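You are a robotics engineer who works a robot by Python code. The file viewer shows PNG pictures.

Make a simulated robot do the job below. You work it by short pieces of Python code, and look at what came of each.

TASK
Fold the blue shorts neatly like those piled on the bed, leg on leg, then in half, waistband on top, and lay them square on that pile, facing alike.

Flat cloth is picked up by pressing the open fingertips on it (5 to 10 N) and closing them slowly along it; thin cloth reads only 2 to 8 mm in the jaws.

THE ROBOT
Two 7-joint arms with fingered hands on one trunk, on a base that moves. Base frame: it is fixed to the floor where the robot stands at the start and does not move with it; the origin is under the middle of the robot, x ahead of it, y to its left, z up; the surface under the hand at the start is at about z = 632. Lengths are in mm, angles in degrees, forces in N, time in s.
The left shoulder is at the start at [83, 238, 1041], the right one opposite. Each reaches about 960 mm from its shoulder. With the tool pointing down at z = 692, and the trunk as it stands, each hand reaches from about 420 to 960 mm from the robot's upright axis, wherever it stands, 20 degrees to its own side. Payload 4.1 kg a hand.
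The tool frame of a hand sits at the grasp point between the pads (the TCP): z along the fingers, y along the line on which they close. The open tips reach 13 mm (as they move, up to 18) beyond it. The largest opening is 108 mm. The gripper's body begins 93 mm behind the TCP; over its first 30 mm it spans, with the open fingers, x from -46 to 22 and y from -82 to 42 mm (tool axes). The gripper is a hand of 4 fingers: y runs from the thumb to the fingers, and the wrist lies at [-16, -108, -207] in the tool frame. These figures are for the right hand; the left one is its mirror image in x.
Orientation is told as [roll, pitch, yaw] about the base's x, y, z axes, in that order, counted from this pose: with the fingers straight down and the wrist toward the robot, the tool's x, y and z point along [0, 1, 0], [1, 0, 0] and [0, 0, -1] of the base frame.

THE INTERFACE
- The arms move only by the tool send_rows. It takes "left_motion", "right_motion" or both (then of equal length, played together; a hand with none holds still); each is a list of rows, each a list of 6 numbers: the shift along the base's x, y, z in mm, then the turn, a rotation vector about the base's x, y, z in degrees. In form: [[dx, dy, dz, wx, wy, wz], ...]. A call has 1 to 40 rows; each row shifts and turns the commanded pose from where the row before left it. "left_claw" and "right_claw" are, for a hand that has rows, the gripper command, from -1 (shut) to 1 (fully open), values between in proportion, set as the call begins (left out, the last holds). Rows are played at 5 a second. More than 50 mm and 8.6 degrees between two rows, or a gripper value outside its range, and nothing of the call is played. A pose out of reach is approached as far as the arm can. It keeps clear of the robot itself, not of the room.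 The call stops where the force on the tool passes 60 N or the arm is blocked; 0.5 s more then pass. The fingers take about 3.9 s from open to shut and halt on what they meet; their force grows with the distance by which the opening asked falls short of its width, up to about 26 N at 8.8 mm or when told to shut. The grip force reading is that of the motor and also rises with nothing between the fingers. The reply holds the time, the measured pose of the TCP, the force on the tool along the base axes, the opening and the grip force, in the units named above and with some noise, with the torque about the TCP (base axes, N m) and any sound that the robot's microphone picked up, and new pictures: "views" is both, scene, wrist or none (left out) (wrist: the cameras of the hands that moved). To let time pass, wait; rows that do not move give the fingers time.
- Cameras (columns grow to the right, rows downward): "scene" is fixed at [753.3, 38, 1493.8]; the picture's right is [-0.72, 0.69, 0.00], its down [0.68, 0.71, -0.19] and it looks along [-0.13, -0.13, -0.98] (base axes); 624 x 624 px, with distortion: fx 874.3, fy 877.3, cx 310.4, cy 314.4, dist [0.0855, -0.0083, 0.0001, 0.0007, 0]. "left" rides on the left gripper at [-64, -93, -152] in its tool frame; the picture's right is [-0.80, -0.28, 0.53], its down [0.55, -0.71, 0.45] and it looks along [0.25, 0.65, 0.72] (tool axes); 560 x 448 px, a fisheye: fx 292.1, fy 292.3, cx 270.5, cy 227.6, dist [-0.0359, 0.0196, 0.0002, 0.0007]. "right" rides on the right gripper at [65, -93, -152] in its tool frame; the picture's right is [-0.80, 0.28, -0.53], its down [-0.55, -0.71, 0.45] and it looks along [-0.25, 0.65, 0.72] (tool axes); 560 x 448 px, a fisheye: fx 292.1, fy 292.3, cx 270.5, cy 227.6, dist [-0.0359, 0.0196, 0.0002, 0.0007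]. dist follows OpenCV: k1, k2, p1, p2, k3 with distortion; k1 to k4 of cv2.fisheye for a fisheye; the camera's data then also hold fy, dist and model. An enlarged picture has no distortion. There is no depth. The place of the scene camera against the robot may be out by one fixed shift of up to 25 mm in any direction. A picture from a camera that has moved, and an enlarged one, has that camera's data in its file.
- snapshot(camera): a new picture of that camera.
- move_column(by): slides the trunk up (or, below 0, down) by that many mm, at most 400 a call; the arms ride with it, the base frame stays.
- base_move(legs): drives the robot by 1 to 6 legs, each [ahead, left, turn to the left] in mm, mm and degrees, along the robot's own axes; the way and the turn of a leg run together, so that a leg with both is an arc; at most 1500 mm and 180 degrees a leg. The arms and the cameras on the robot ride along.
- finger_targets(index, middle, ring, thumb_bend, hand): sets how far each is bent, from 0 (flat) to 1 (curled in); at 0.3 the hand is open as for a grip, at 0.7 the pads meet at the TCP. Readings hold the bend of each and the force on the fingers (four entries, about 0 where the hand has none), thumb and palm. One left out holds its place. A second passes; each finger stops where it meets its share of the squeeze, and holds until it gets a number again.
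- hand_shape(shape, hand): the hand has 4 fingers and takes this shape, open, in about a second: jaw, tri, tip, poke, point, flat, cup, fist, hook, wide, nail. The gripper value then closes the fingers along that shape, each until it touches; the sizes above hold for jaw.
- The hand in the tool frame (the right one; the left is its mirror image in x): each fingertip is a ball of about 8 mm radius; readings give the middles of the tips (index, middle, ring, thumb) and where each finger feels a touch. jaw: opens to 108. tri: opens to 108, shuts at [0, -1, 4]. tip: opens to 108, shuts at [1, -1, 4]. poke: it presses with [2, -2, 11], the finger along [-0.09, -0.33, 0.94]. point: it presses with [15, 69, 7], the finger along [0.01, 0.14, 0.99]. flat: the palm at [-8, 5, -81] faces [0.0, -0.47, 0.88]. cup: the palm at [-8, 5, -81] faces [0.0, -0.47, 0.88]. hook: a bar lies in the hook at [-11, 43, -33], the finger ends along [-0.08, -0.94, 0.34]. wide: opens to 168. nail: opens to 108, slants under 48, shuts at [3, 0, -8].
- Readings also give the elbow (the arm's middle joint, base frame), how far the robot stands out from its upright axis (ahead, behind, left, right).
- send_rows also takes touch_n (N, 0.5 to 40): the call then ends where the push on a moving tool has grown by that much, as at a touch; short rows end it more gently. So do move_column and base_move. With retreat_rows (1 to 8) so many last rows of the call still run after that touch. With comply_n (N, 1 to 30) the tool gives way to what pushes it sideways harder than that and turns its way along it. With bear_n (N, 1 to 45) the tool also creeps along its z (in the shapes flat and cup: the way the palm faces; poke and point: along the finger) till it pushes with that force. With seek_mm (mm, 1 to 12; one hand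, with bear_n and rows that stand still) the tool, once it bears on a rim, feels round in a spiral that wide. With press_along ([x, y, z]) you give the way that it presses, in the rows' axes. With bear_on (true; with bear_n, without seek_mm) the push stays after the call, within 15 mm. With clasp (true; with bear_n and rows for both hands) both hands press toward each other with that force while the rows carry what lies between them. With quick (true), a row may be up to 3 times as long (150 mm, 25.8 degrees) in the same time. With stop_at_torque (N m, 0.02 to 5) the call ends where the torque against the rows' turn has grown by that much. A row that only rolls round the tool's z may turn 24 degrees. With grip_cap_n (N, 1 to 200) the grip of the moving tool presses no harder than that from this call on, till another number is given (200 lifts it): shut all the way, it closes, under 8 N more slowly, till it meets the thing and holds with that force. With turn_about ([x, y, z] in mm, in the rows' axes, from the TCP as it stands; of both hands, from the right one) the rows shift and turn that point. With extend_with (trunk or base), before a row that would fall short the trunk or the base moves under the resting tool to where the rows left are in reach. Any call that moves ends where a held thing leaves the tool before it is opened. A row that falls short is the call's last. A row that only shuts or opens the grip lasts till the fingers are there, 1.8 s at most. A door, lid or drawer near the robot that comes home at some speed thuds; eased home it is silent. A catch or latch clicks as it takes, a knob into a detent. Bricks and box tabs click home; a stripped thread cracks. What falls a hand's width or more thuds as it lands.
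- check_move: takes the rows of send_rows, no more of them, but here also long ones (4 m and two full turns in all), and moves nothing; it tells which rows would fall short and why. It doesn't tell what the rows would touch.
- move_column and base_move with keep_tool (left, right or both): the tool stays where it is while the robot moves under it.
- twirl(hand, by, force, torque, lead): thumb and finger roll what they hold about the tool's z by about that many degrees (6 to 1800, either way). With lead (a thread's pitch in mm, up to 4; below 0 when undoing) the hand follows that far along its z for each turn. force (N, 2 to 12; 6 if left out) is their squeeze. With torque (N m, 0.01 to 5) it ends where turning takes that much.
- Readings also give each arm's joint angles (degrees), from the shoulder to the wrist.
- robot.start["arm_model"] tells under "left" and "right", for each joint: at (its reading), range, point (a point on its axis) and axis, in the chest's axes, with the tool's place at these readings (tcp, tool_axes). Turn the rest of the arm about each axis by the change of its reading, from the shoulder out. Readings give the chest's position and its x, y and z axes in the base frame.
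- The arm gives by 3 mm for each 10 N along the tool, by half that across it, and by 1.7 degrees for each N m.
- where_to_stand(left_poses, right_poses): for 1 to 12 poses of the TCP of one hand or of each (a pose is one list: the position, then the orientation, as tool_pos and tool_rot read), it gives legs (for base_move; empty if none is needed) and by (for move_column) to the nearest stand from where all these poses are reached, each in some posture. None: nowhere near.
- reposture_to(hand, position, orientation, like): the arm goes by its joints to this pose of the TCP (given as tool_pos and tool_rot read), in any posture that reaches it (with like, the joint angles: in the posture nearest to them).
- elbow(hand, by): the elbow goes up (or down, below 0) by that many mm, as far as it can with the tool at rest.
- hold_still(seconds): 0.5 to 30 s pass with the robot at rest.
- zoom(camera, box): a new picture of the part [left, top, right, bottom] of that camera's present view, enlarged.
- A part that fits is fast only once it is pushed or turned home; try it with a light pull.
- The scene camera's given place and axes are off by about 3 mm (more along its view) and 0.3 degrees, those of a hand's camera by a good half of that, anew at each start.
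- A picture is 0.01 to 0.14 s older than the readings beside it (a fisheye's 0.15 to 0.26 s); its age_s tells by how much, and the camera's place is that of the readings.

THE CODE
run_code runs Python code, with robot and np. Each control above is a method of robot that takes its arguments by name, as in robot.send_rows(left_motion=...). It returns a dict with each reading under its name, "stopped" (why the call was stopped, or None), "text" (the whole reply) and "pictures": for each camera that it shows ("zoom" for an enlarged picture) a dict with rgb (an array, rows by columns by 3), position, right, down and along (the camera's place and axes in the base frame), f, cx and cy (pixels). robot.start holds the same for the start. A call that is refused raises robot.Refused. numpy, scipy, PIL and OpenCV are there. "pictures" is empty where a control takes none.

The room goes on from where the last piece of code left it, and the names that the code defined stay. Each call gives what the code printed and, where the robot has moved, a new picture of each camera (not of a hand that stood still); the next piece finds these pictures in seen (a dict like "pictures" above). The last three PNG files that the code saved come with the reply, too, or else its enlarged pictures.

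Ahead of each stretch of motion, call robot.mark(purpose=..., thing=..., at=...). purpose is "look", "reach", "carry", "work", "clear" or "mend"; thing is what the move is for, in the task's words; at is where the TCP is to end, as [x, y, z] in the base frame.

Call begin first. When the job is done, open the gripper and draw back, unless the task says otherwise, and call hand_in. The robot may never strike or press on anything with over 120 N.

Request:
begin()

```text
The code runs in /workdir/runs/start0.
time_s: 0.0
left_tool_pos: [631.3, 235.8, 823.2]
left_tool_rot: [0.0, 0.1, 0.0]
left_wrist_force: [0.0, 0.0, 0.0]
left_ft_torque: [0.0, 0.0, 0.0]
left_finger_gap: 107.6
left_grip_force: 0.0
left_shape: jaw
left_bend: [0.3, 0.3, 0.3, 0.3]
left_finger forces: [0.0, 0.0, 0.0, 0.0, 0.0, 0.1]
left_fingertips: [[-9.1, 60.7, 4.2], [10.5, 62.7, 3.6], [27.6, 61.9, -0.1], [6.8, -60.5, 1.6]]
left_joint angles: [35.9, 11.2, -4.2, 118.1, 8.2, -114.8, 18.0]
left_elbow: [331.0, 283.0, 752.0]
right_tool_pos: [624.7, -229.5, 911.2]
right_tool_rot: [0.1, 0.1, 0.1]
right_wrist_force: [0.0, 0.0, 0.0]
right_ft_torque: [0.0, 0.0, 0.0]
right_finger_gap: 107.8
right_grip_force: 0.0
right_shape: jaw
right_bend: [0.3, 0.3, 0.3, 0.3]
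right_finger forces: [0.1, 0.0, 0.0, 0.0, 0.0, 0.0]
right_fingertips: [[8.3, 60.7, 5.0], [-9.4, 61.5, 3.5], [-27.6, 62.6, -0.5], [-7.5, -60.6, 1.8]]
right_joint angles: [63.2, 63.8, -37.8, 107.1, -117.7, 87.9, -130.7]
right_elbow: [348.0, -519.0, 1029.0]
trunk travel left (down, up): [-544.0, 396.0]
robot x, y, heading: [1.4, -2.4, -0.1]
stands out: [710.0, 290.0, 340.0, 600.0]
chest position: [4.3, -0.7, 1037.2]
chest axes: [[1.0, 0.0, -0.0042], [0.0, 1.0, 0.0007], [0.0042, -0.0007, 1.0]]
at 0 s; pictures: scene, right, left
```

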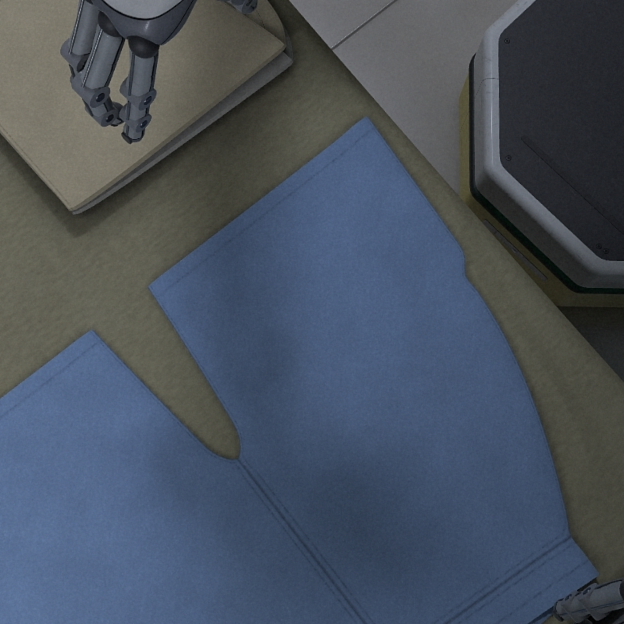

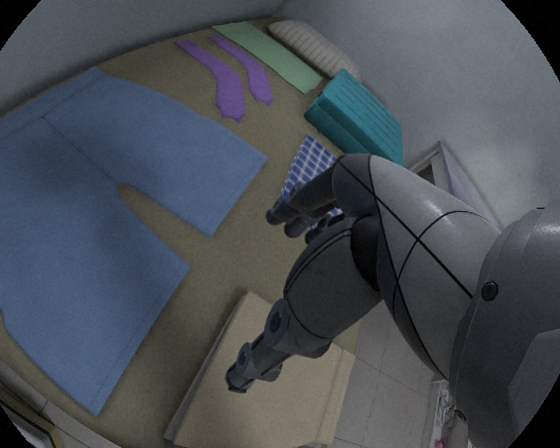

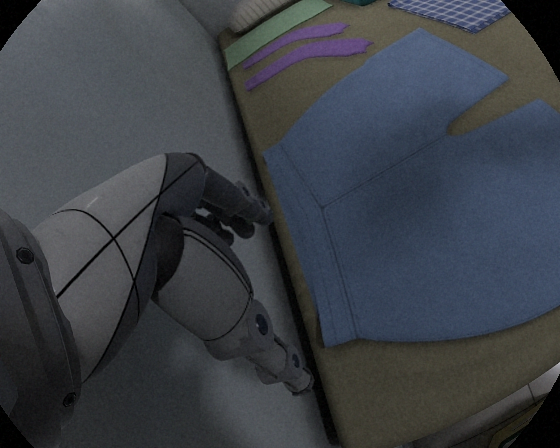

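```python
import numpy as np, cv2
from PIL import Image
print(robot.start.keys())
for k,v in robot.start['pictures'].items():
    print(k,{kk:(vv if kk!='rgb' else vv.shape) for kk,vv in v.items()})
print(robot.start['arm_model'])
P0=robot.start['pictures']
for k in P0:
    im=Image.fromarray(P0[k]['rgb']); im=im.resize((im.width*2,im.height*2),Image.LANCZOS); im.save(f'{k}0.png')
```

```text
dict_keys(['stopped', 'text', 'time_s', 'left_tool_pos', 'left_tool_rot', 'left_wrist_force', 'left_ft_torque', 'left_finger_gap', 'left_grip_force', 'left_shape', 'left_bend', 'left_finger forces', 'left_fingertips', 'left_joint angles', 'left_elbow', 'right_tool_pos', 'right_tool_rot', 'right_wrist_force', 'right_ft_torque', 'right_finger_gap', 'right_grip_force', 'right_shape', 'right_bend', 'right_finger forces', 'right_fingertips', 'right_joint angles', 'right_elbow', 'trunk travel left (down, up)', 'robot x, y, heading', 'stands out', 'chest position', 'chest axes', 'pictures', 'arm_model'])
scene {'position': array([ 753.3,   38. , 1493.8]), 'right': array([-0.7231,  0.6907,  0.    ]), 'down': array([ 0.6787,  0.7105, -0.1859]), 'along': array([-0.1284, -0.1344, -0.9826]), 'f': 874.3, 'cx': 310.4, 'cy': 314.4, 'fy': 877.3, 'dist': array([ 0.0855, -0.0083,  0.0001,  0.0007,  0.    ]), 'model': 'radial', 'age_s': 0.098, 'rgb': (624, 624, 3)}
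right {'position': array([ 531.6, -165.4, 1064. ]), 'right': array([ 0.2848, -0.7985,  0.5305]), 'down': array([-0.7065, -0.5489, -0.4468]), 'along': array([ 0.6479, -0.2475, -0.7204]), 'f': 292.1, 'cx': 270.5, 'cy': 227.6, 'fy': 292.3, 'dist': array([-0.0359,  0.0196,  0.0002,  0.0007]), 'model': 'fisheye', 'age_s': 0.195, 'rgb': (448, 560, 3)}
left {'position': array([538.7, 171.7, 975.1]), 'right': array([-0.2857, -0.7966, -0.5327]), 'down': array([-0.7055,  0.551 , -0.4457]), 'along': array([ 0.6486,  0.2485, -0.7194]), 'f': 292.1, 'cx': 270.5, 'cy': 227.6, 'fy': 292.3, 'dist': array([-0.0359,  0.0196,  0.0002,  0.0007]), 'model': 'fisheye', 'age_s': 0.205, 'rgb': (448, 560, 3)}
{'left': {'at': [35.9, 11.18, -4.22, 118.08, 8.19, -114.81, 18.0], 'range': [[-66.0, 170.0], [-23.0, 147.0], [-147.0, 147.0], [2.0, 144.0], [-164.0, 164.0], [-115.0, 115.0], [-172.0, 172.0]], 'point': [[65.7, 166.4, 0.5], [78.4, 238.8, 4.4], [145.8, 254.6, -87.3], [328.2, 283.7, -283.9], [401.9, 254.3, -207.4], [514.6, 253.4, -2.6], [548.1, 253.3, -46.3]], 'axis': [[0.0012, -0.9556, -0.2948], [0.8076, -0.1729, 0.5638], [-0.5866, -0.1374, 0.7982], [-0.1199, -0.9599, -0.2534], [-0.4306, 0.2802, -0.8579], [-0.2461, -0.951, -0.1871], [-0.6075, 0.0009, 0.7943]], 'slides': [False, False, False, False, False, False, False], 'tcp': [624.3, 237.0, -208.8], 'tool_axes': [[0.0007, 1.0, -0.0007], [1.0, -0.0006, 0.0072], [0.0072, -0.0007, -1.0]]}, 'right': {'at': [63.2, 63.84, -37.8, 107.13, -117.69, 87.95, -130.74], 'range': [[-66.0, 170.0], [-23.0, 147.0], [-147.0, 147.0], [2.0, 144.0], [-164.0, 164.0], [-115.0, 115.0], [-172.0, 172.0]], 'point': [[65.7, -164.9, 0.7], [85.0, -235.0, 12.2], [155.4, -325.3, 3.3], [343.4, -518.6, -6.1], [425.8, -457.1, 33.7], [507.4, -244.4, 86.1], [540.8, -244.4, 42.4]],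 'axis': [[-0.0012, -0.9551, 0.2962], [-0.4473, -0.2644, -0.8544], [0.613, -0.7863, -0.0776], [-0.2405, -0.2793, 0.9296], [0.5387, 0.7583, 0.3671], [-0.6032, 0.6514, -0.4603], [0.6071, 0.0007, -0.7946]], 'slides': [False, False, False, False, False, False, False], 'tcp': [617.0, -228.1, -120.2], 'tool_axes': [[-0.0017, 1.0, -0.0004], [1.0, 0.0017, 0.0066], [0.0066, -0.0004, -1.0]]}}
at 0 s; pictures: scene0.png, right0.png, left0.png
```

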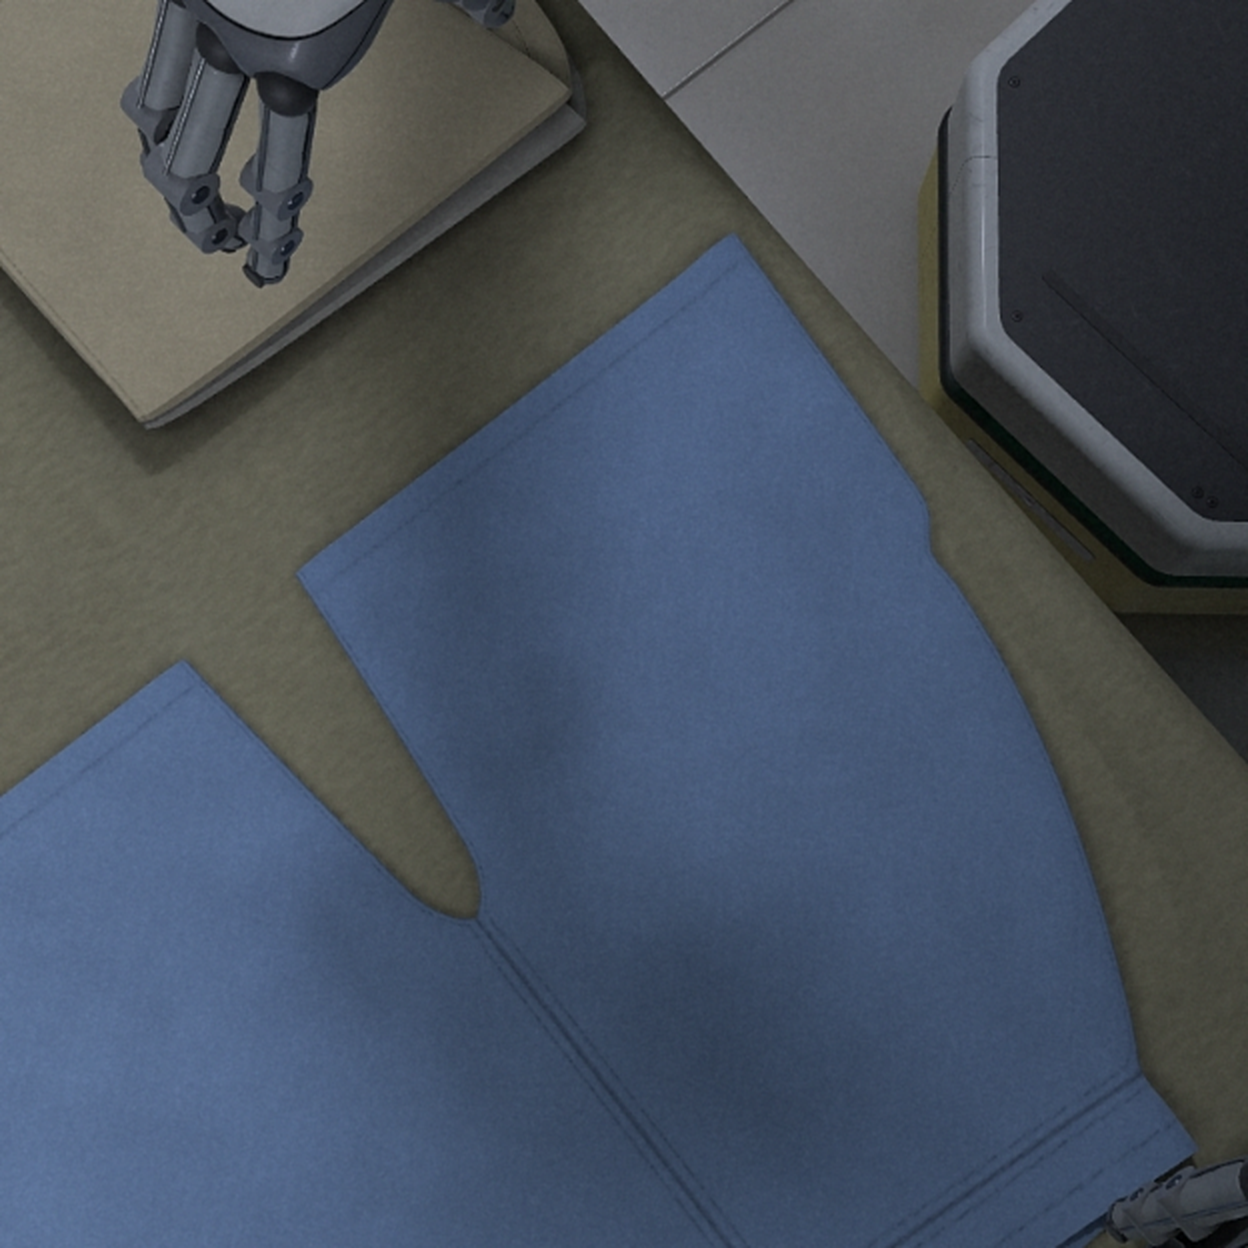

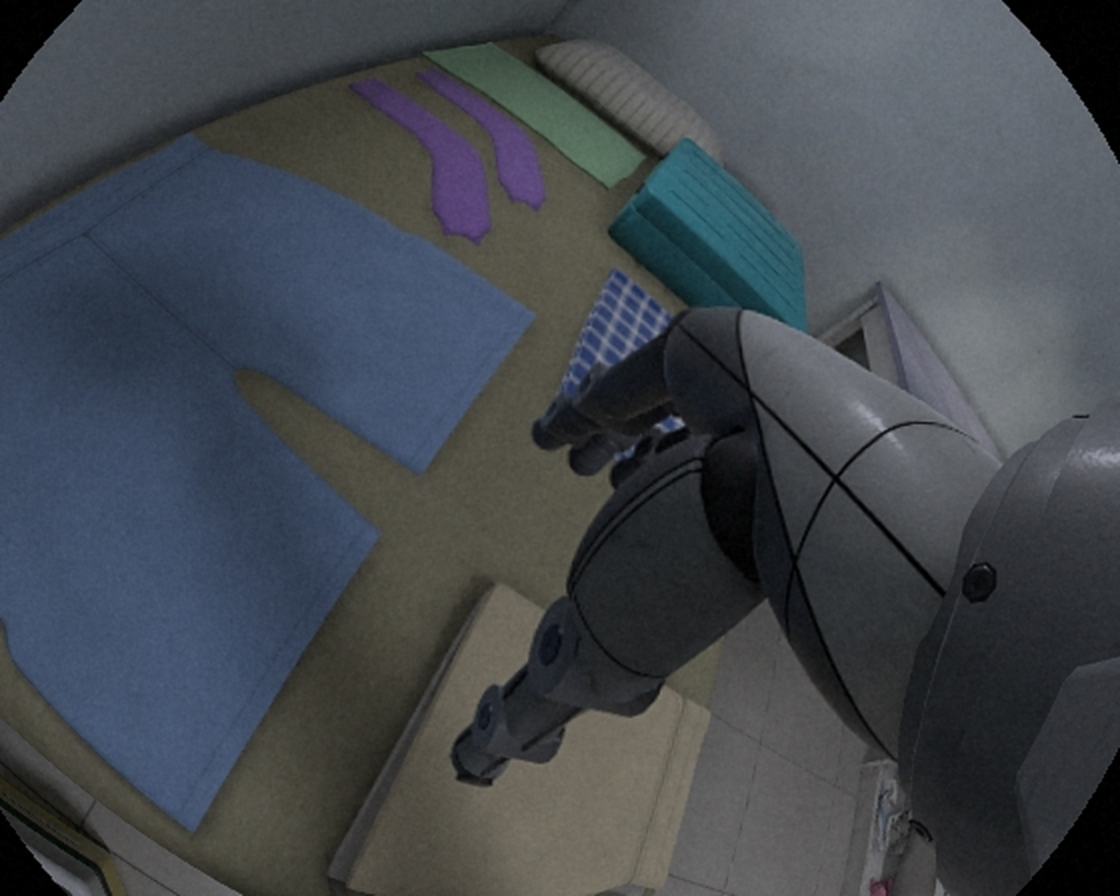

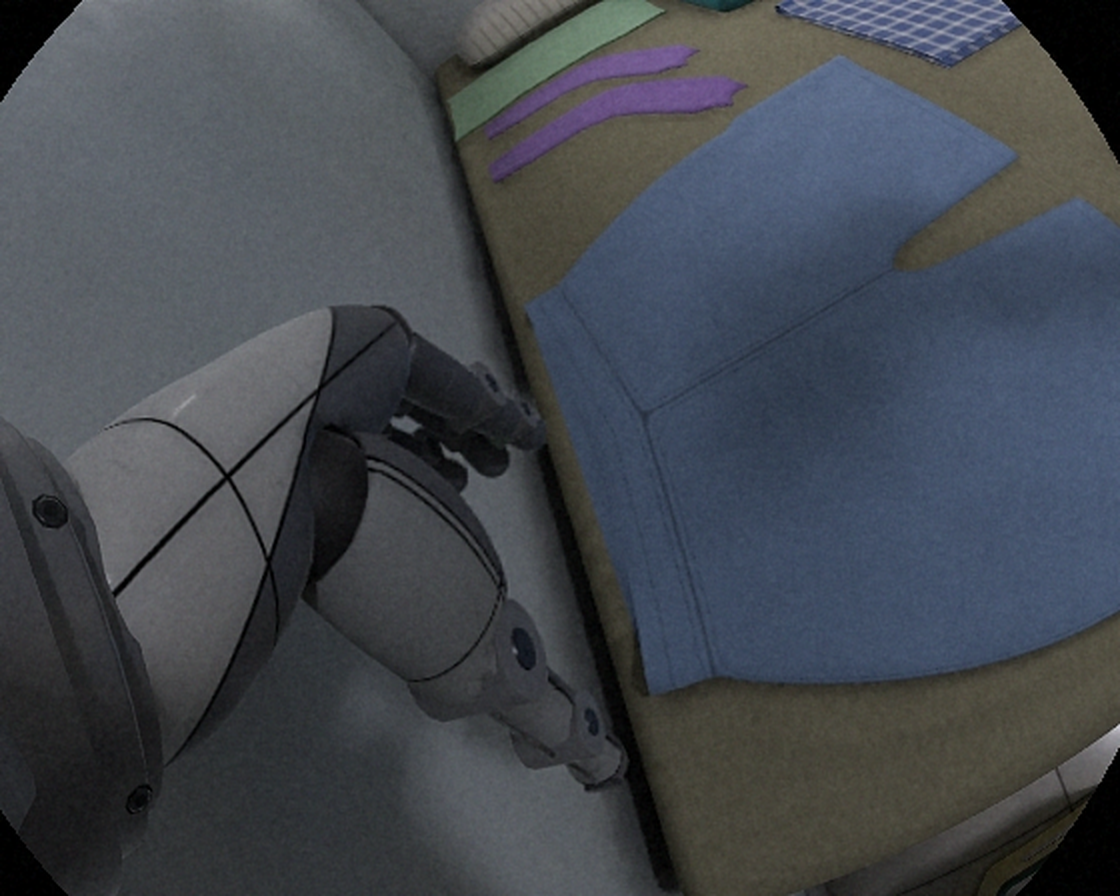

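```python
def proj(c,P):
    P=np.asarray(P,float); sh=P.shape[:-1]; d=P.reshape(-1,3)-c['position']
    X=d@c['right'];Y=d@c['down'];Z=d@c['along']
    fy=c.get('fy',c['f']); m=c.get('model',None); k=c.get('dist',None)
    if m=='fisheye':
        r=np.hypot(X,Y); th=np.arctan2(r,Z); t2=th*th
        td=th*(1+k[0]*t2+k[1]*t2**2+k[2]*t2**3+k[3]*t2**4)
        s=td/np.maximum(r,1e-9); u=c['f']*X*s+c['cx']; v=fy*Y*s+c['cy']
        bad=th>1.4
    else:
        x=X/Z;y=Y/Z
        if k is not None and m=='radial':
            r2=x*x+y*y; g=1+k[0]*r2+k[1]*r2**2+k[4]*r2**3
            x,y=x*g+2*k[2]*x*y+k[3]*(r2+2*x*x), y*g+k[2]*(r2+2*y*y)+2*k[3]*x*y
            bad=(Z<=0)|(r2>1.5)
        else: bad=Z<=0
        u=c['f']*x+c['cx'];v=fy*y+c['cy']
    u=np.where(bad,-1e4,u);v=np.where(bad,-1e4,v)
    return np.stack([u,v],-1).reshape(sh+(2,))
def ray(c,u,v):
    fy=c.get('fy',c['f']); m=c.get('model',None); k=c.get('dist',None)
    K=np.array([[c['f'],0,c['cx']],[0,fy,c['cy']],[0,0,1.]])
    p=np.array([[[u,v]]],float)
    if m=='fisheye':
        xd=(u-c['cx'])/c['f'];yd=(v-c['cy'])/fy; td=np.hypot(xd,yd); th=td
        for i in range(20):
            t2=th*th; th=td/(1+k[0]*t2+k[1]*t2**2+k[2]*t2**3+k[3]*t2**4)
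        d=np.array([xd/td*np.sin(th),yd/td*np.sin(th),np.cos(th)])
    elif m=='radial':
        x,y=cv2.undistortPoints(p,K,np.array(k))[0,0]; d=np.array([x,y,1])
    else: d=np.array([(u-c['cx'])/c['f'],(v-c['cy'])/fy,1])
    d=d[0]*c['right']+d[1]*c['down']+d[2]*c['along']
    return d/np.linalg.norm(d)
def hit(c,u,v,z):
    d=ray(c,u,v); return c['position']+d*(z-c['position'][2])/d[2]
def tri(obs):
    A=np.zeros((3,3));b=np.zeros(3)
    for c,u,v in obs:
        d=ray(c,u,v);M=np.eye(3)-np.outer(d,d);A+=M;b+=M@c['position']
    p=np.linalg.solve(A,b)
    return p,[float(np.linalg.norm(np.cross(p-c['position'],ray(c,u,v)))) for c,u,v in obs]
def ortho(c,z,xr=(250,1250),yr=(-600,500),s=1.0,grid=100,gain=1.5,name=None):
    # picture up = +x, left = +y
    H=int((xr[1]-xr[0])*s);W=int((yr[1]-yr[0])*s)
    xs=xr[1]-np.arange(H)/s; ys=yr[1]-np.arange(W)/s
    Xg,Yg=np.meshgrid(xs,ys,indexing='ij')
    uv=proj(c,np.stack([Xg,Yg,np.full_like(Xg,z)],-1)).astype(np.float32)
    im=cv2.remap(c['rgb'],uv[...,0],uv[...,1],cv2.INTER_CUBIC)
    im=np.clip(im.astype(float)*gain,0,255).astype(np.uint8)
    if grid:
        ov=im.copy()
        for x in range(int(np.ceil(xr[0]/grid))*grid,int(xr[1])+1,grid):
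            r=int(round((xr[1]-x)*s)); cv2.line(ov,(0,r),(W,r),(255,255,0),1); cv2.putText(im,str(x),(2,r-3),0,0.45,(255,255,0),1);cv2.putText(ov,str(x),(2,r-3),0,0.45,(255,255,0),1)
        for y in range(int(np.ceil(yr[0]/grid))*grid,int(yr[1])+1,grid):
            q=int(round((yr[1]-y)*s)); cv2.line(ov,(q,0),(q,H),(255,255,0),1); cv2.putText(im,str(y),(q+2,14),0,0.45,(255,255,0),1);cv2.putText(ov,str(y),(q+2,14),0,0.45,(255,255,0),1)
        im=cv2.addWeighted(im,0.7,ov,0.3,0)
    if name: Image.fromarray(im).save(name)
    return im
for k in P0: ortho(P0[k],632,name=f'o_{k}.png')
```

```text
at 0 s; pictures: o_scene.png, o_right.png, o_left.png
```

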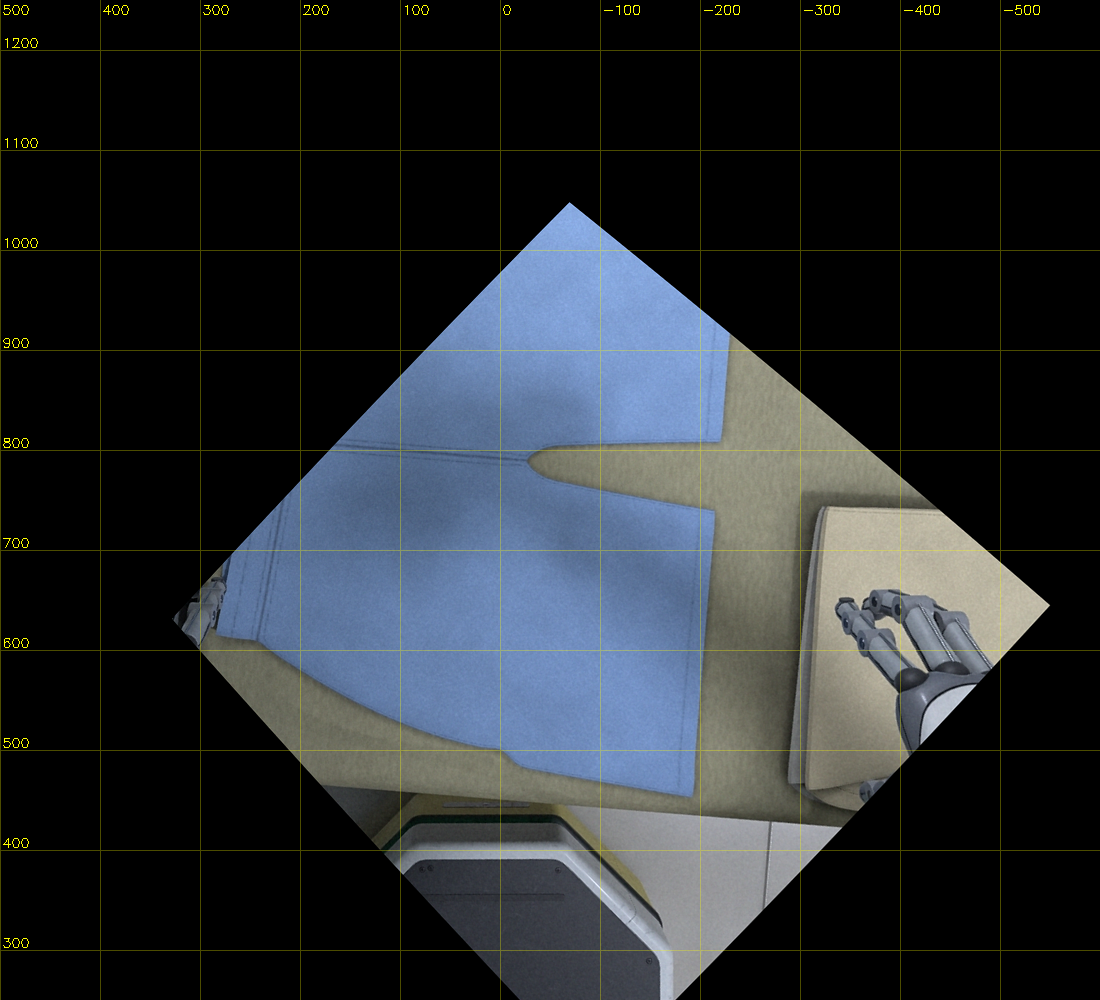

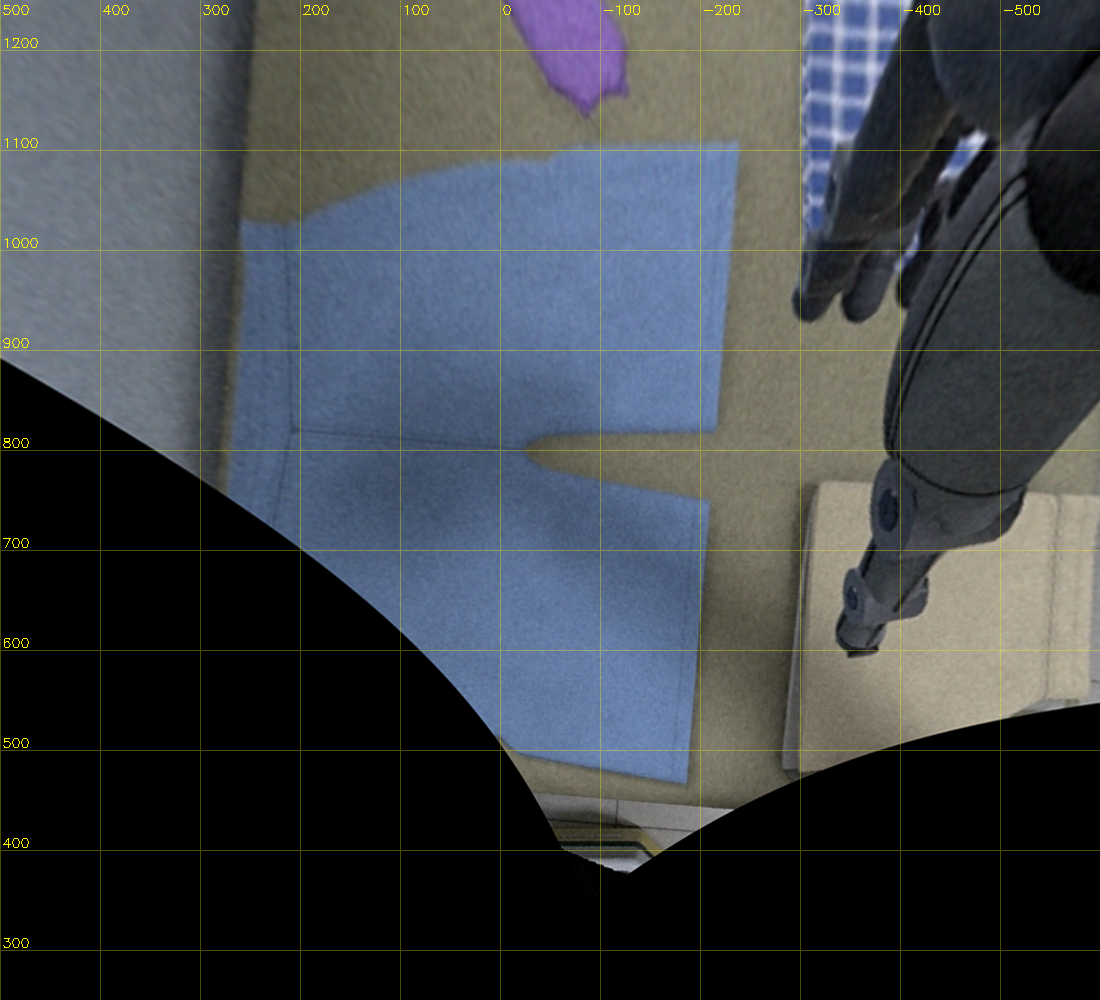

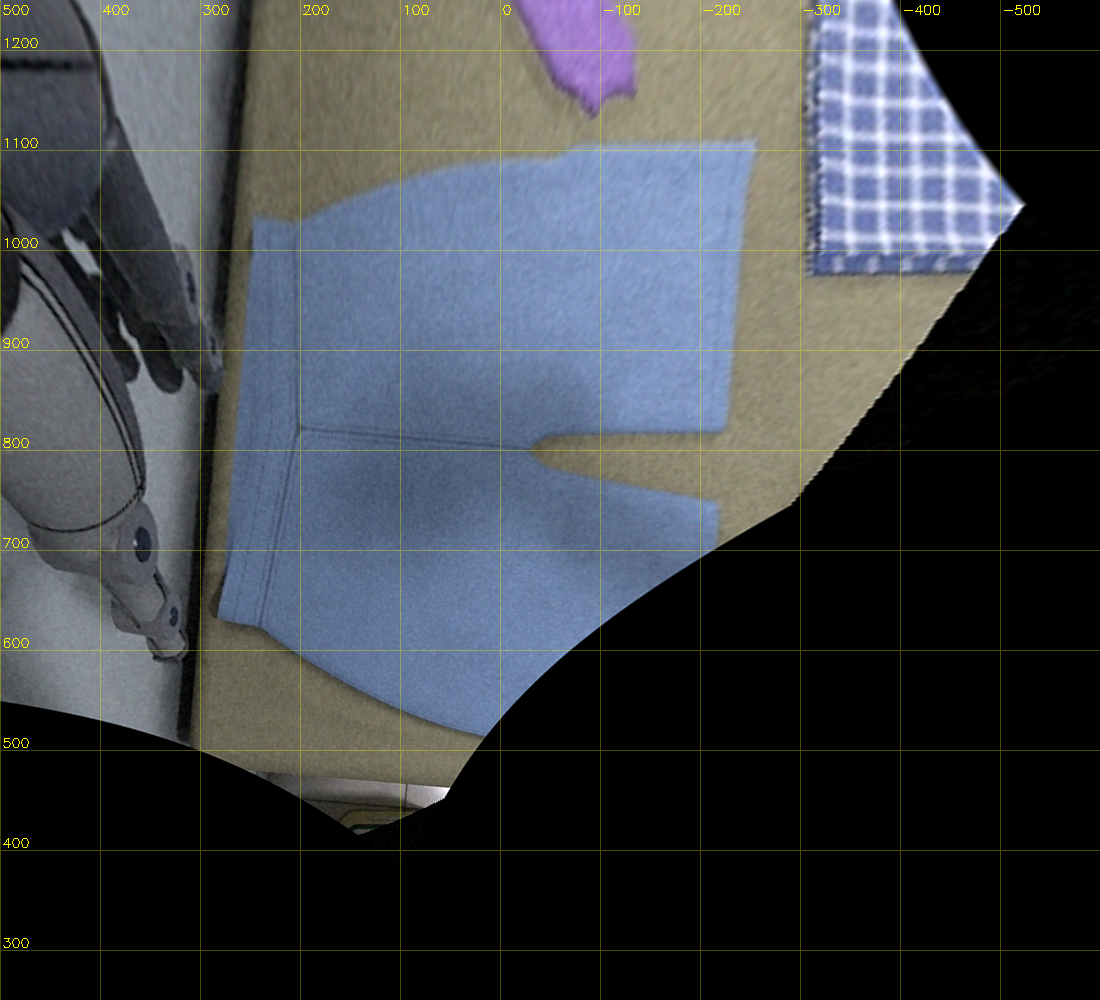

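```python
def Z(cam,box,name,gain=1.6):
    r=robot.zoom(camera=cam,box=box); c=r['pictures']['zoom']
    im=np.clip(c['rgb'].astype(float)*gain,0,255).astype(np.uint8)
    Image.fromarray(im).save(name); return c
z1=Z('right',[150,270,390,448],'z1.png')
z2=Z('scene',[0,0,320,240],'z2.png')
z3=Z('left',[230,120,430,448],'z3.png')
print({kk:(vv if kk!='rgb' else vv.shape) for kk,vv in z1.items()})
# room corner
L=P0['left'];R=P0['right'];S=P0['scene']
for (u,v) in [(356/2,0),(400/2,42/2),(430/2,68/2)]:
    d=ray(L,u,v);print('L',d,d[1]/d[0])
for (u,v) in [(578/2,0),(550/2,27/2)]:
    d=ray(R,u,v);print('R',d,d[1]/d[0])
```

```text
{'position': array([ 531.6, -165.4, 1064. ]), 'right': array([ 0.2848, -0.7985,  0.5305]), 'down': array([-0.7065, -0.5489, -0.4468]), 'along': array([ 0.6479, -0.2475, -0.7204]), 'f': 491.3, 'cx': 281.1, 'cy': -13.3, 'age_s': 0.195, 'rgb': (560, 560, 3)}
L [ 0.99993603  0.00477338 -0.01025415] 0.004773684780782043
L [ 9.93413682e-01 -8.60873305e-04 -1.14579736e-01] -0.0008665808821253971
L [ 0.98336265 -0.00882058 -0.18143898] -0.008969815067658092
R [ 0.97275748  0.16990687 -0.15771663] 0.17466519316675005
R [ 0.95899853  0.17752566 -0.22092183] 0.1851156716239863
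at 0 s; pictures: z1.png, z2.png, z3.png
```

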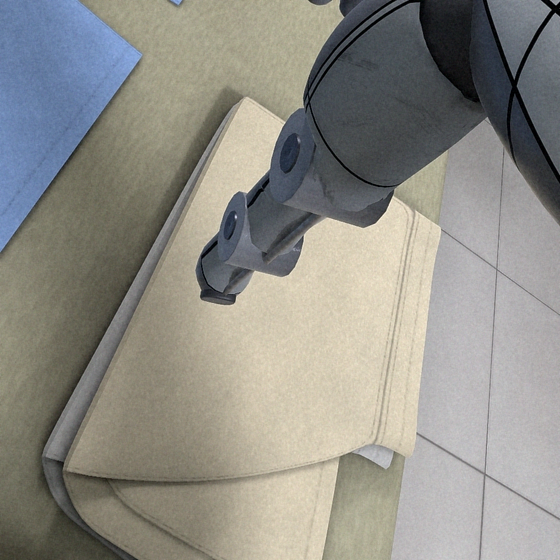

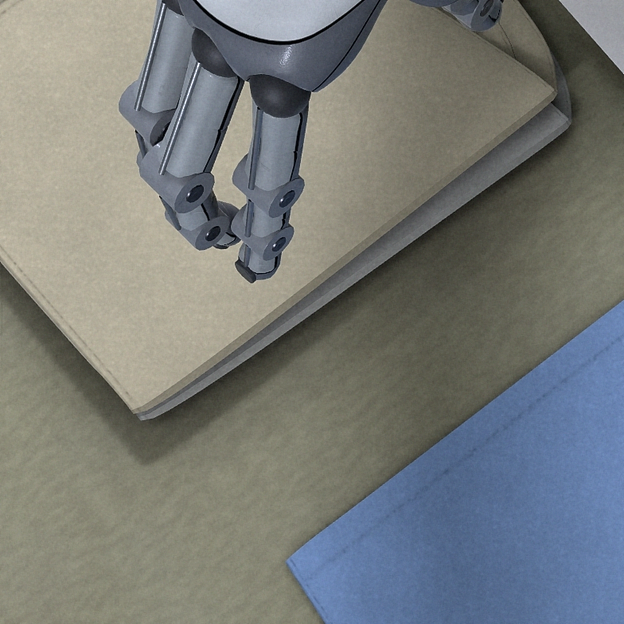

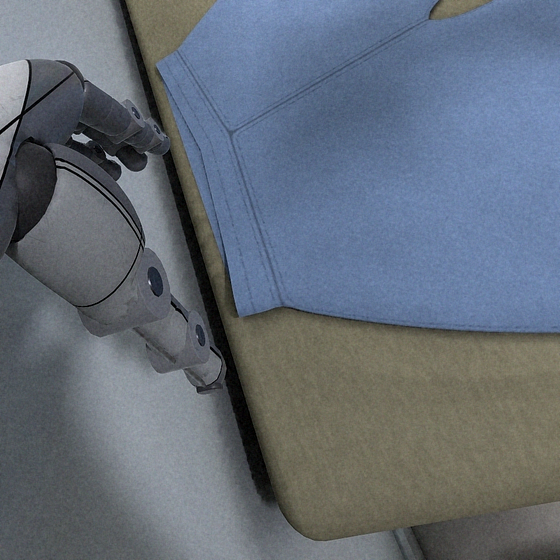

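```python
z4=Z('scene',[500,500,624,624],'z4.png',2)
z5=Z('left',[270,330,450,448],'z5.png',2)
z6=Z('left',[245,130,365,360],'z6.png',2)
```

```text
at 0 s; pictures: z4.png, z5.png, z6.png
```

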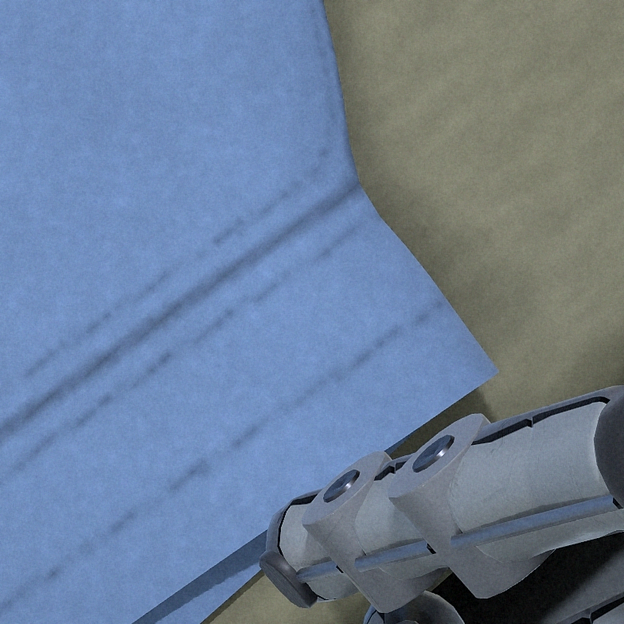

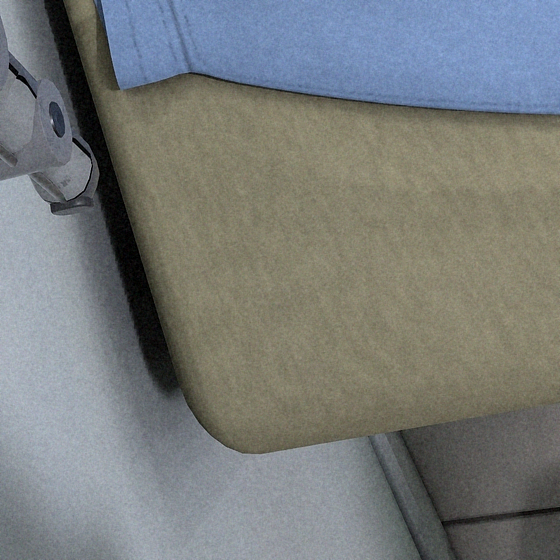

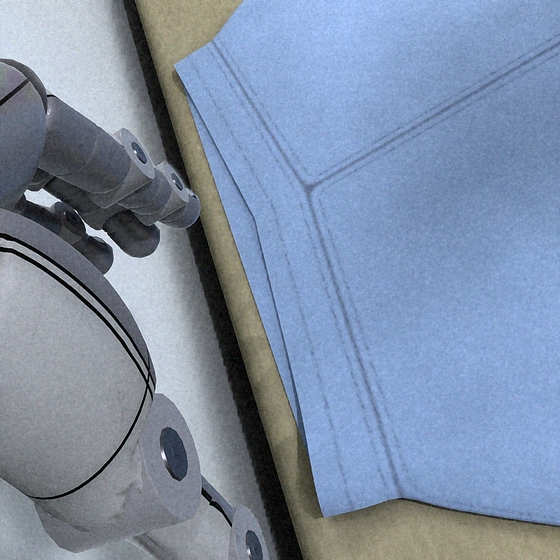

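```python
np.set_printoptions(precision=1,suppress=True)
print('skirt floor',hit(z5,400,432,0),hit(z5,447,535,0))
print('skirt top',hit(z5,372,436,70),hit(z5,425,558,70))
print('bed edge',hit(z5,100,130,632),hit(z5,180,380,632),hit(z5,260,452,632),hit(z5,555,408,632))
# triangulate from the two wrist cams
pts={'farwaist':((525/2,304/2),(191/2,133/2)),'farhem':((840/2,56/2),(535/2,314/2)),'farinhem':((1019/2,156/2),(421/2,474/2)),'nearinhem':((1078/2,198/2),(380/2,535/2)),'crotch':((895/2,266/2),(236/2,371/2)),'cf':((647/2,414/2),(88/2,234/2))}
for k,(a,b) in pts.items():
    p,e=tri([(L,*a),(R,*b)]);print(k,p,np.array(e),hit(L,*a,634),hit(R,*b,634))
sp={'farinhem':(184/2,660/2),'nearinhem':(297/2,573/2),'crotch':(476/2,918/2),'nearhem':(735/2,233/2),'nearwaist':(1196/2,1151/2)}
for k,a in sp.items(): print('S',k,hit(S,*a,634))
print('nearhem R',hit(R,193/2,831/2,634),'nearwaist L',hit(z6,325,517,634))
```

```text
skirt floor [364.7 343.6   0. ] [291.  350.5   0. ]
skirt top [380.1 358.7  70. ] [299.1 366.1  70. ]
bed edge [617.  302.7 632. ] [511.1 309.6 632. ] [483.3 287.4 632. ] [472.3 179.5 632. ]
farwaist [1013.4  241.9  645.5] [0.2 0.2] [1029.7  244.3  634. ] [1026.9  253.2  634. ]
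farhem [1084.  -235.8  646.2] [2.2 2.2] [1100.  -249.1  634. ] [1103.8 -237.8  634. ]
farinhem [ 813.7 -215.1  639.1] [1.6 1.6] [ 815.8 -220.1  634. ] [ 819.  -215.6  634. ]
nearinhem [ 743.4 -209.7  637.8] [0.8 0.8] [ 744.8 -213.7  634. ] [ 746.2 -210.   634. ]
crotch [796.  -28.  638.2] [0.2 0.2] [799.4 -30.5 634. ] [798.4 -26.6 634. ]
cf [818.2 198.8 636.9] [1. 1.] [819.4 198.8 634. ] [821.3 202.  634. ]
S farinhem [ 808.6 -218.   634. ]
S nearinhem [ 738.9 -212.5  634. ]
S crotch [789.7 -25.4 634. ]
S nearhem [ 453.8 -189.6  634. ]
S nearwaist [617.7 284.3 634. ]
nearhem R [ 468.2 -185.8  634. ] nearwaist L [630.1 281.1 634. ]
at 0 s; pictures: none, as the robot has not moved
```

```python
z7=Z('right',[0,340,130,448],'z7.png',2.2)
z8=Z('scene',[420,0,624,330],'z8.png',2.2)
z9=Z('left',[400,340,560,448],'z9.png',2.2)
```

```text
at 0 s; pictures: z7.png, z8.png, z9.png
```

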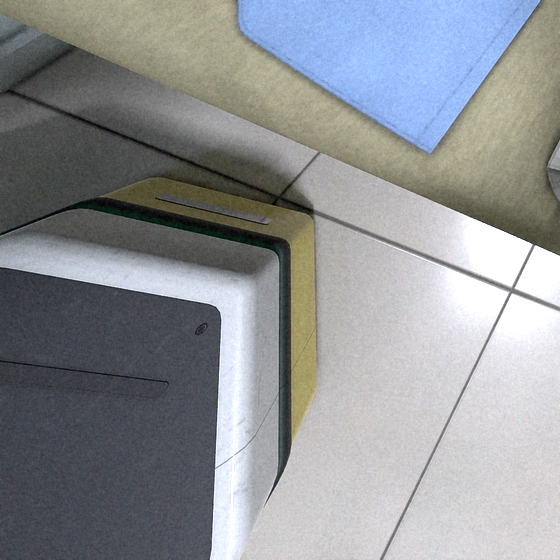

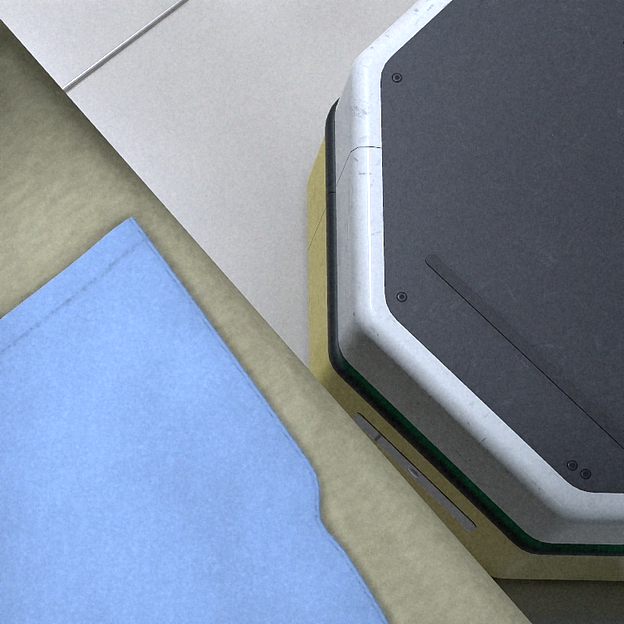

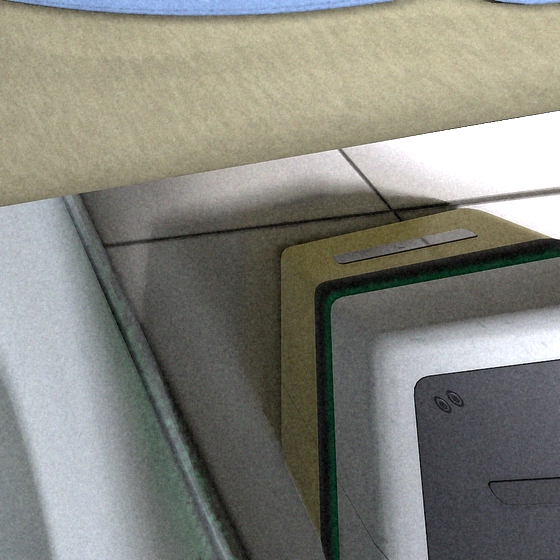

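```python
print('bumper R corner',tri([(z7,290,243),(z9,556,241)]))
print('bumper L corner',tri([(z7,104,198),(z9,318,284)]))
print('yellow R',tri([(z7,311,214),(z9,468,208)]),'yellow L',tri([(z7,160,177),(z9,284,249)]))
print('topplate L corner', tri([(z9,418,378),(z8,590,492)]), 'R',tri([(z7,218,308),(z8,387,312)]))
print('yellow side',hit(z7,316,375,30),hit(z7,311,214,30))
print('bed edge R',hit(z7,0,18,625),hit(z7,280,137,625),hit(z7,559,255,625))
from scipy.spatial.transform import Rotation as Rot
AM=robot.start['arm_model']
def fk(side,q):
    m=AM[side]; Rm=np.eye(3); t=np.zeros(3); pts=[]
    for i in range(7):
        p=np.array(m['point'][i]);a=np.array(m['axis'][i]);a=a/np.linalg.norm(a)
        pts.append(Rm@p+t)
        Ri=Rot.from_rotvec(a*np.radians(q[i]-m['at'][i])).as_matrix()
        t=Rm@(p-Ri@p)+t; Rm=Rm@Ri
    return Rm@np.array(m['tcp'])+t, Rm@np.array(m['tool_axes']).T, np.array(pts)
from scipy.optimize import minimize
for side in ['left','right']:
    m=AM[side]
    def f(q):
        p,Rr,pts=fk(side,q); w=p+Rr@np.array([16 if side=='left' else -16,-108,-207]); return -w[0]
    r=minimize(f,m['at'],bounds=m['range']); p,Rr,pts=fk(side,r.x); print(side,r.fun,r.x,pts)
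```

```text
bumper R corner (array([ 263.9, -110.8,  138.4]), [2.778912042765171, 2.7789120427652505])
bumper L corner (array([265.8, 108.4, 138.1]), [2.4504889349041217, 2.4504889349041425])
yellow R (array([ 267.8, -104. ,   39.1]), [3.3367753407875407, 3.336775340787621]) yellow L (array([264.2, 107.8,  27.3]), [2.839938149990084, 2.8399381499901017])
topplate L corner (array([264.7, 104.7, 328. ]), [7.072235703565168, 7.0722357035651005]) R (array([247.5, -97.3, 274.6]), [5.076058411261158, 5.076058411261254])
yellow side [ 124.7 -250.7   30. ] [ 268.9 -103.8   30. ]
bed edge R [464.5  85.1 625. ] [450.5 -88.8 625. ] [ 431.4 -328.1  625. ]
left -815.7389048877084 [ 89.9  12.4  91.8  21.   90.  -63.4  67.1] [[ 65.7 166.4   0.5]
 [ 87.4 233.6  21.2]
 [201.9 224.5  18.7]
 [471.5 233.6  21.2]
 [581.7 233.   21.1]
 [815.5 233.6  21.2]
 [839.1 227.3  70.5]]
right -804.8924674212966 [  89.9   24.   -44.6    7.1 -164.    63.5 -134. ] [[  65.7 -164.9    0.7]
 [  87.3 -232.1   21.5]
 [ 201.3 -245.1   25.9]
 [ 470.  -247.9   51.2]
 [ 576.4 -276.3   46.7]
 [ 804.6 -232.1   21.5]
 [ 832.1 -267.7  -10.1]]
at 0 s; pictures: none, as the robot has not moved
```

```python
from scipy.optimize import least_squares
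C0=np.array([797.,-28.]); ang0=np.radians(-5.3)
bw=np.array([np.cos(ang0),np.sin(ang0)]); au=np.array([-np.sin(ang0),np.cos(ang0)])
def W(w,u,z): p=C0+w*bw+u*au; return np.array([p[0],p[1],z],float)
def WU(p): d=np.asarray(p)[:2]-C0; return np.array([d@bw,d@au]+list(np.asarray(p)[2:3]))
R0=np.array([[0,1,0],[1,0,0],[0,0,-1.]]).T
def RPY(r): return Rot.from_euler('xyz',r,degrees=True).as_matrix()@R0
def toRPY(M): return Rot.from_matrix(M@R0.T).as_euler('xyz',degrees=True)
def Rz(a): return Rot.from_euler('z',a,degrees=True).as_matrix()
def ik(side,q0,p,M,stand,wq=0.02):
    x,y,h,cz=stand; Rb=Rz(h); o=np.array([x,y,cz])+Rb@np.array([3,0,0])
    pl=Rb.T@(p-o); Ml=Rb.T@M; rg=np.array(AM[side]['range'])
    q0=np.clip(q0,rg[:,0]+1e-3,rg[:,1]-1e-3)
    def f(q):
        a,b,_=fk(side,q); return np.r_[a-pl,3*np.degrees(Rot.from_matrix(b@Ml.T).as_rotvec()),wq*(q-q0)]
    r=least_squares(f,q0,bounds=(rg[:,0],rg[:,1])); pts=fk(side,r.x)[2]@Rb.T+o
    return r.x,np.linalg.norm(r.fun[:6]),pts
for side in ['left','right']:
    q=np.array(AM[side]['at']); 
    for j4 in [21,40,60,144]:
        q[3]=j4; pts=fk(side,q)[2]; print(side,j4,np.linalg.norm(pts[5]-pts[1]))
def sim(side,q,poses,stand):
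    for (w,u,z,rpy) in poses:
        q,e,pts=ik(side,q,W(w,u,z),RPY(rpy),stand)
        print(side[0],np.array([w,u,z]),np.array(rpy),'err %.1f'%e,q.round(0),'elb',WU(pts[3]).round(0),'wr',WU(pts[5]).round(0))
    return q
ax=W(-655,-150,0); stand=(ax[0],ax[1],8.7,1037-100); print(stand)
def lin(a,b,n): return [tuple(np.array(a[i])*(1-t)+np.array(b[i])*t for i in range(4)) for t in np.linspace(0,1,n+1)[1:]]
qL=sim('left',np.array(AM['left']['at']),lin((-100,233,723,[0,0,8.7]),(150,255,690,[0,0,40]),4)+[(150,255,650,[0,0,40])]+[(116*np.cos(t),255,655+110*np.sin(t),[0,0,40-50*t/np.pi]) for t in np.linspace(0,np.pi,7)],stand)
qR=sim('right',np.array(AM['right']['at']),lin((5,-220,811,[0,0,8.7]),(273,-160,690,[0,-3,-8]),4)+[(273,-160,650,[0,-3,-8])]+[(240*np.cos(t),-160,655+235*np.sin(t),[0,0,-8+80*t/np.pi]) for t in np.linspace(0,np.pi,7)],stand)
r=robot.check_move(left_motion=[[50,-50,-50,0,0,0]]);print(r)
```

```text
left 21 717.2994336164325
left 40 698.1571773083605
left 60 657.6478678939684
left 144 300.94431159673354
right 21 704.2052686078334
right 40 673.4383618567496
right 60 621.3076231865443
right 144 229.75928928023947
(np.float64(130.94473457211447), np.float64(-116.85596995018949), 8.7, 937)
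l [-37.5 238.5 714.8] [ 0.   0.  16.5] err 0.0 [  41.   11.   -7.  103.    3. -107.   24.] elb [-375.  200.  675.] wr [-144.  213.  922.]
l [ 25.  244.  706.5] [ 0.   0.  24.4] err 0.0 [ 47.  10.  -8.  87.  -1. -99.  32.] elb [-343.  192.  706.] wr [-77. 205. 914.]
l [ 87.5 249.5 698.2] [ 0.   0.  32.2] err 0.0 [ 56.   9. -10.  68.  -3. -91.  41.] elb [-308.  180.  750.] wr [ -8. 197. 905.]
l [150. 255. 690.] [ 0.  0. 40.] err 0.0 [ 68.   8. -14.  39.  -2. -78.  52.] elb [-266.  156.  827.] wr [ 62. 190. 897.]
l [150 255 650] [ 0  0 40] err 0.0 [ 67.   7. -15.  36.  -2. -74.  54.] elb [-271.  153.  814.] wr [ 62. 190. 857.]
l [116. 255. 655.] [ 0.  0. 40.] err 0.0 [ 59.   8. -13.  53.  -5. -83.  52.] elb [-295.  169.  768.] wr [ 28. 189. 862.]
l [100.5 255.  710. ] [ 0.   0.  31.7] err 0.0 [ 58.  11. -11.  64.  -0. -90.  41.] elb [-299.  186.  768.] wr [  4. 203. 917.]
l [ 58.  255.  750.3] [ 0.   0.  23.3] err 0.0 [ 55.  13.  -9.  80.   4. -99.  32.] elb [-314.  206.  753.] wr [-45. 217. 957.]
l [  0. 255. 765.] [ 0.  0. 15.] err 0.0 [  49.   15.   -6.   95.    9. -107.   25.] elb [-339.  223.  725.] wr [-107.  233.  972.]
l [-58.  255.  750.3] [0.  0.  6.7] err 0.0 [  42.   16.   -4.  109.   15. -111.   18.] elb [-376.  235.  690.] wr [-167.  248.  957.]
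l [-100.5  255.   710. ] [ 0.   0.  -1.7] err 0.0 [  34.   16.   -2.  116.   20. -110.   11.] elb [-422.  240.  653.] wr [-209.  264.  917.]
l [-116.  255.  655.] [  0.   0. -10.] err 0.0 [  27.   17.   -2.  117.   25. -103.    3.] elb [-465.  241.  626.] wr [-223.  280.  862.]
r [  72.  -205.   780.8] [ 0.  -0.8  4.5] err 0.0 [  64.   57.  -41.   94. -125.   84. -133.] elb [-174. -533.  911.] wr [ -35. -240.  986.]
r [ 139.  -190.   750.5] [ 0.  -1.5  0.3] err 0.0 [  66.   50.  -44.   80. -130.   78. -136.] elb [-156. -490.  898.] wr [  27. -217.  955.]
r [ 206.  -175.   720.2] [ 0.  -2.2 -3.8] err 0.0 [  69.   42.  -45.   61. -135.   72. -139.] elb [-141. -433.  891.] wr [  90. -194.  923.]
r [ 273. -160.  690.] [ 0. -3. -8.] err 0.0 [  75.   30.  -44.   32. -138.   60. -147.] elb [-131. -345.  901.] wr [ 153. -171.  891.]
r [ 273 -160  650] [ 0 -3 -8] err 0.0 [  73.   28.  -44.   29. -139.   56. -147.] elb [-134. -337.  883.] wr [ 153. -171.  851.]
r [ 240. -160.  655.] [ 0.  0. -8.] err 0.0 [  70.   32.  -45.   42. -138.   64. -142.] elb [-136. -371.  875.] wr [ 131. -171.  862.]
r [ 207.8 -160.   772.5] [0.  0.  5.3] err 0.0 [  73.   41.  -42.   56. -128.   73. -153.] elb [-135. -419.  916.] wr [ 104. -196.  980.]
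r [ 120.  -160.   858.5] [ 0.   0.  18.7] err 0.0 [  73.   50.  -38.   76. -117.   82. -157.] elb [-146. -473.  941.] wr [  28. -219. 1066.]
r [   0. -160.  890.] [ 0.  0. 32.] err 0.0 [  70.   57.  -34.   97. -107.   87. -155.] elb [-165. -520.  946.] wr [ -76. -238. 1097.]
r [-120.  -160.   858.5] [ 0.   0.  45.3] err 0.0 [  63.   61.  -31.  117. -101.   86. -152.] elb [-184. -554.  924.] wr [-176. -254. 1066.]
r [-207.8 -160.   772.5] [ 0.   0.  58.7] err 0.0 [  52.   60.  -32.  132. -103.   79. -155.] elb [-207. -576.  870.] wr [-241. -264.  980.]
r [-240. -160.  655.] [ 0.  0. 72.] err 0.0 [  40.   60.  -44.  132. -111.   64. -172.] elb [-244. -598.  816.] wr [-248. -269.  862.]
{'stopped': None, 'text': 'every row is in reach\nleft fingertips at the last pose, as now bent (base frame): [[741.0, 177.0, 770.0], [742.0, 196.0, 770.0], [742.0, 214.0, 774.0], [619.0, 193.0, 772.0]]', 'every row is in reach': '', 'left fingertips at the last pose, as now bent (base frame)': [[741.0, 177.0, 770.0], [742.0, 196.0, 770.0], [742.0, 214.0, 774.0], [619.0, 193.0, 772.0]], 'pictures': {}}
at 0 s; pictures: scene
```

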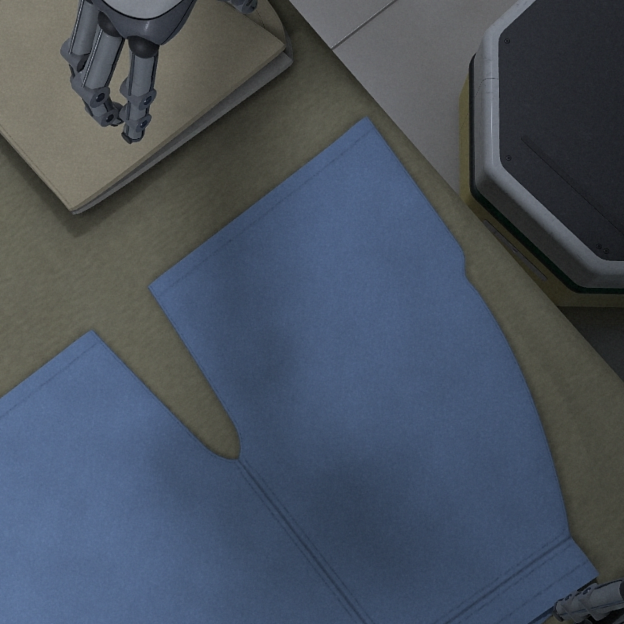

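```python
pl=list(W(150,255,650))+[0,0,40]; pr=list(W(273,-160,650))+[0,-3,-8]
print(robot.where_to_stand(left_poses=[pl],right_poses=[pr])['text'])
pl2=list(W(-116,255,655))+[0,0,-5]; pr2=list(W(-240,-160,655))+[0,0,50]
print(robot.where_to_stand(left_poses=[pl,pl2],right_poses=[pr,pr2])['text'])
for d in [50,100,150]:
    print(d,robot.where_to_stand(left_poses=[list(W(150+d,200,650))+[0,0,0]],right_poses=[list(W(273+d,-160,650))+[0,0,0]])['text'])
```

```text
legs: None
by: None
legs: None
by: None
50 legs: None
by: None
100 legs: None
by: None
150 legs: None
by: None
at 0 s; pictures: scene
```

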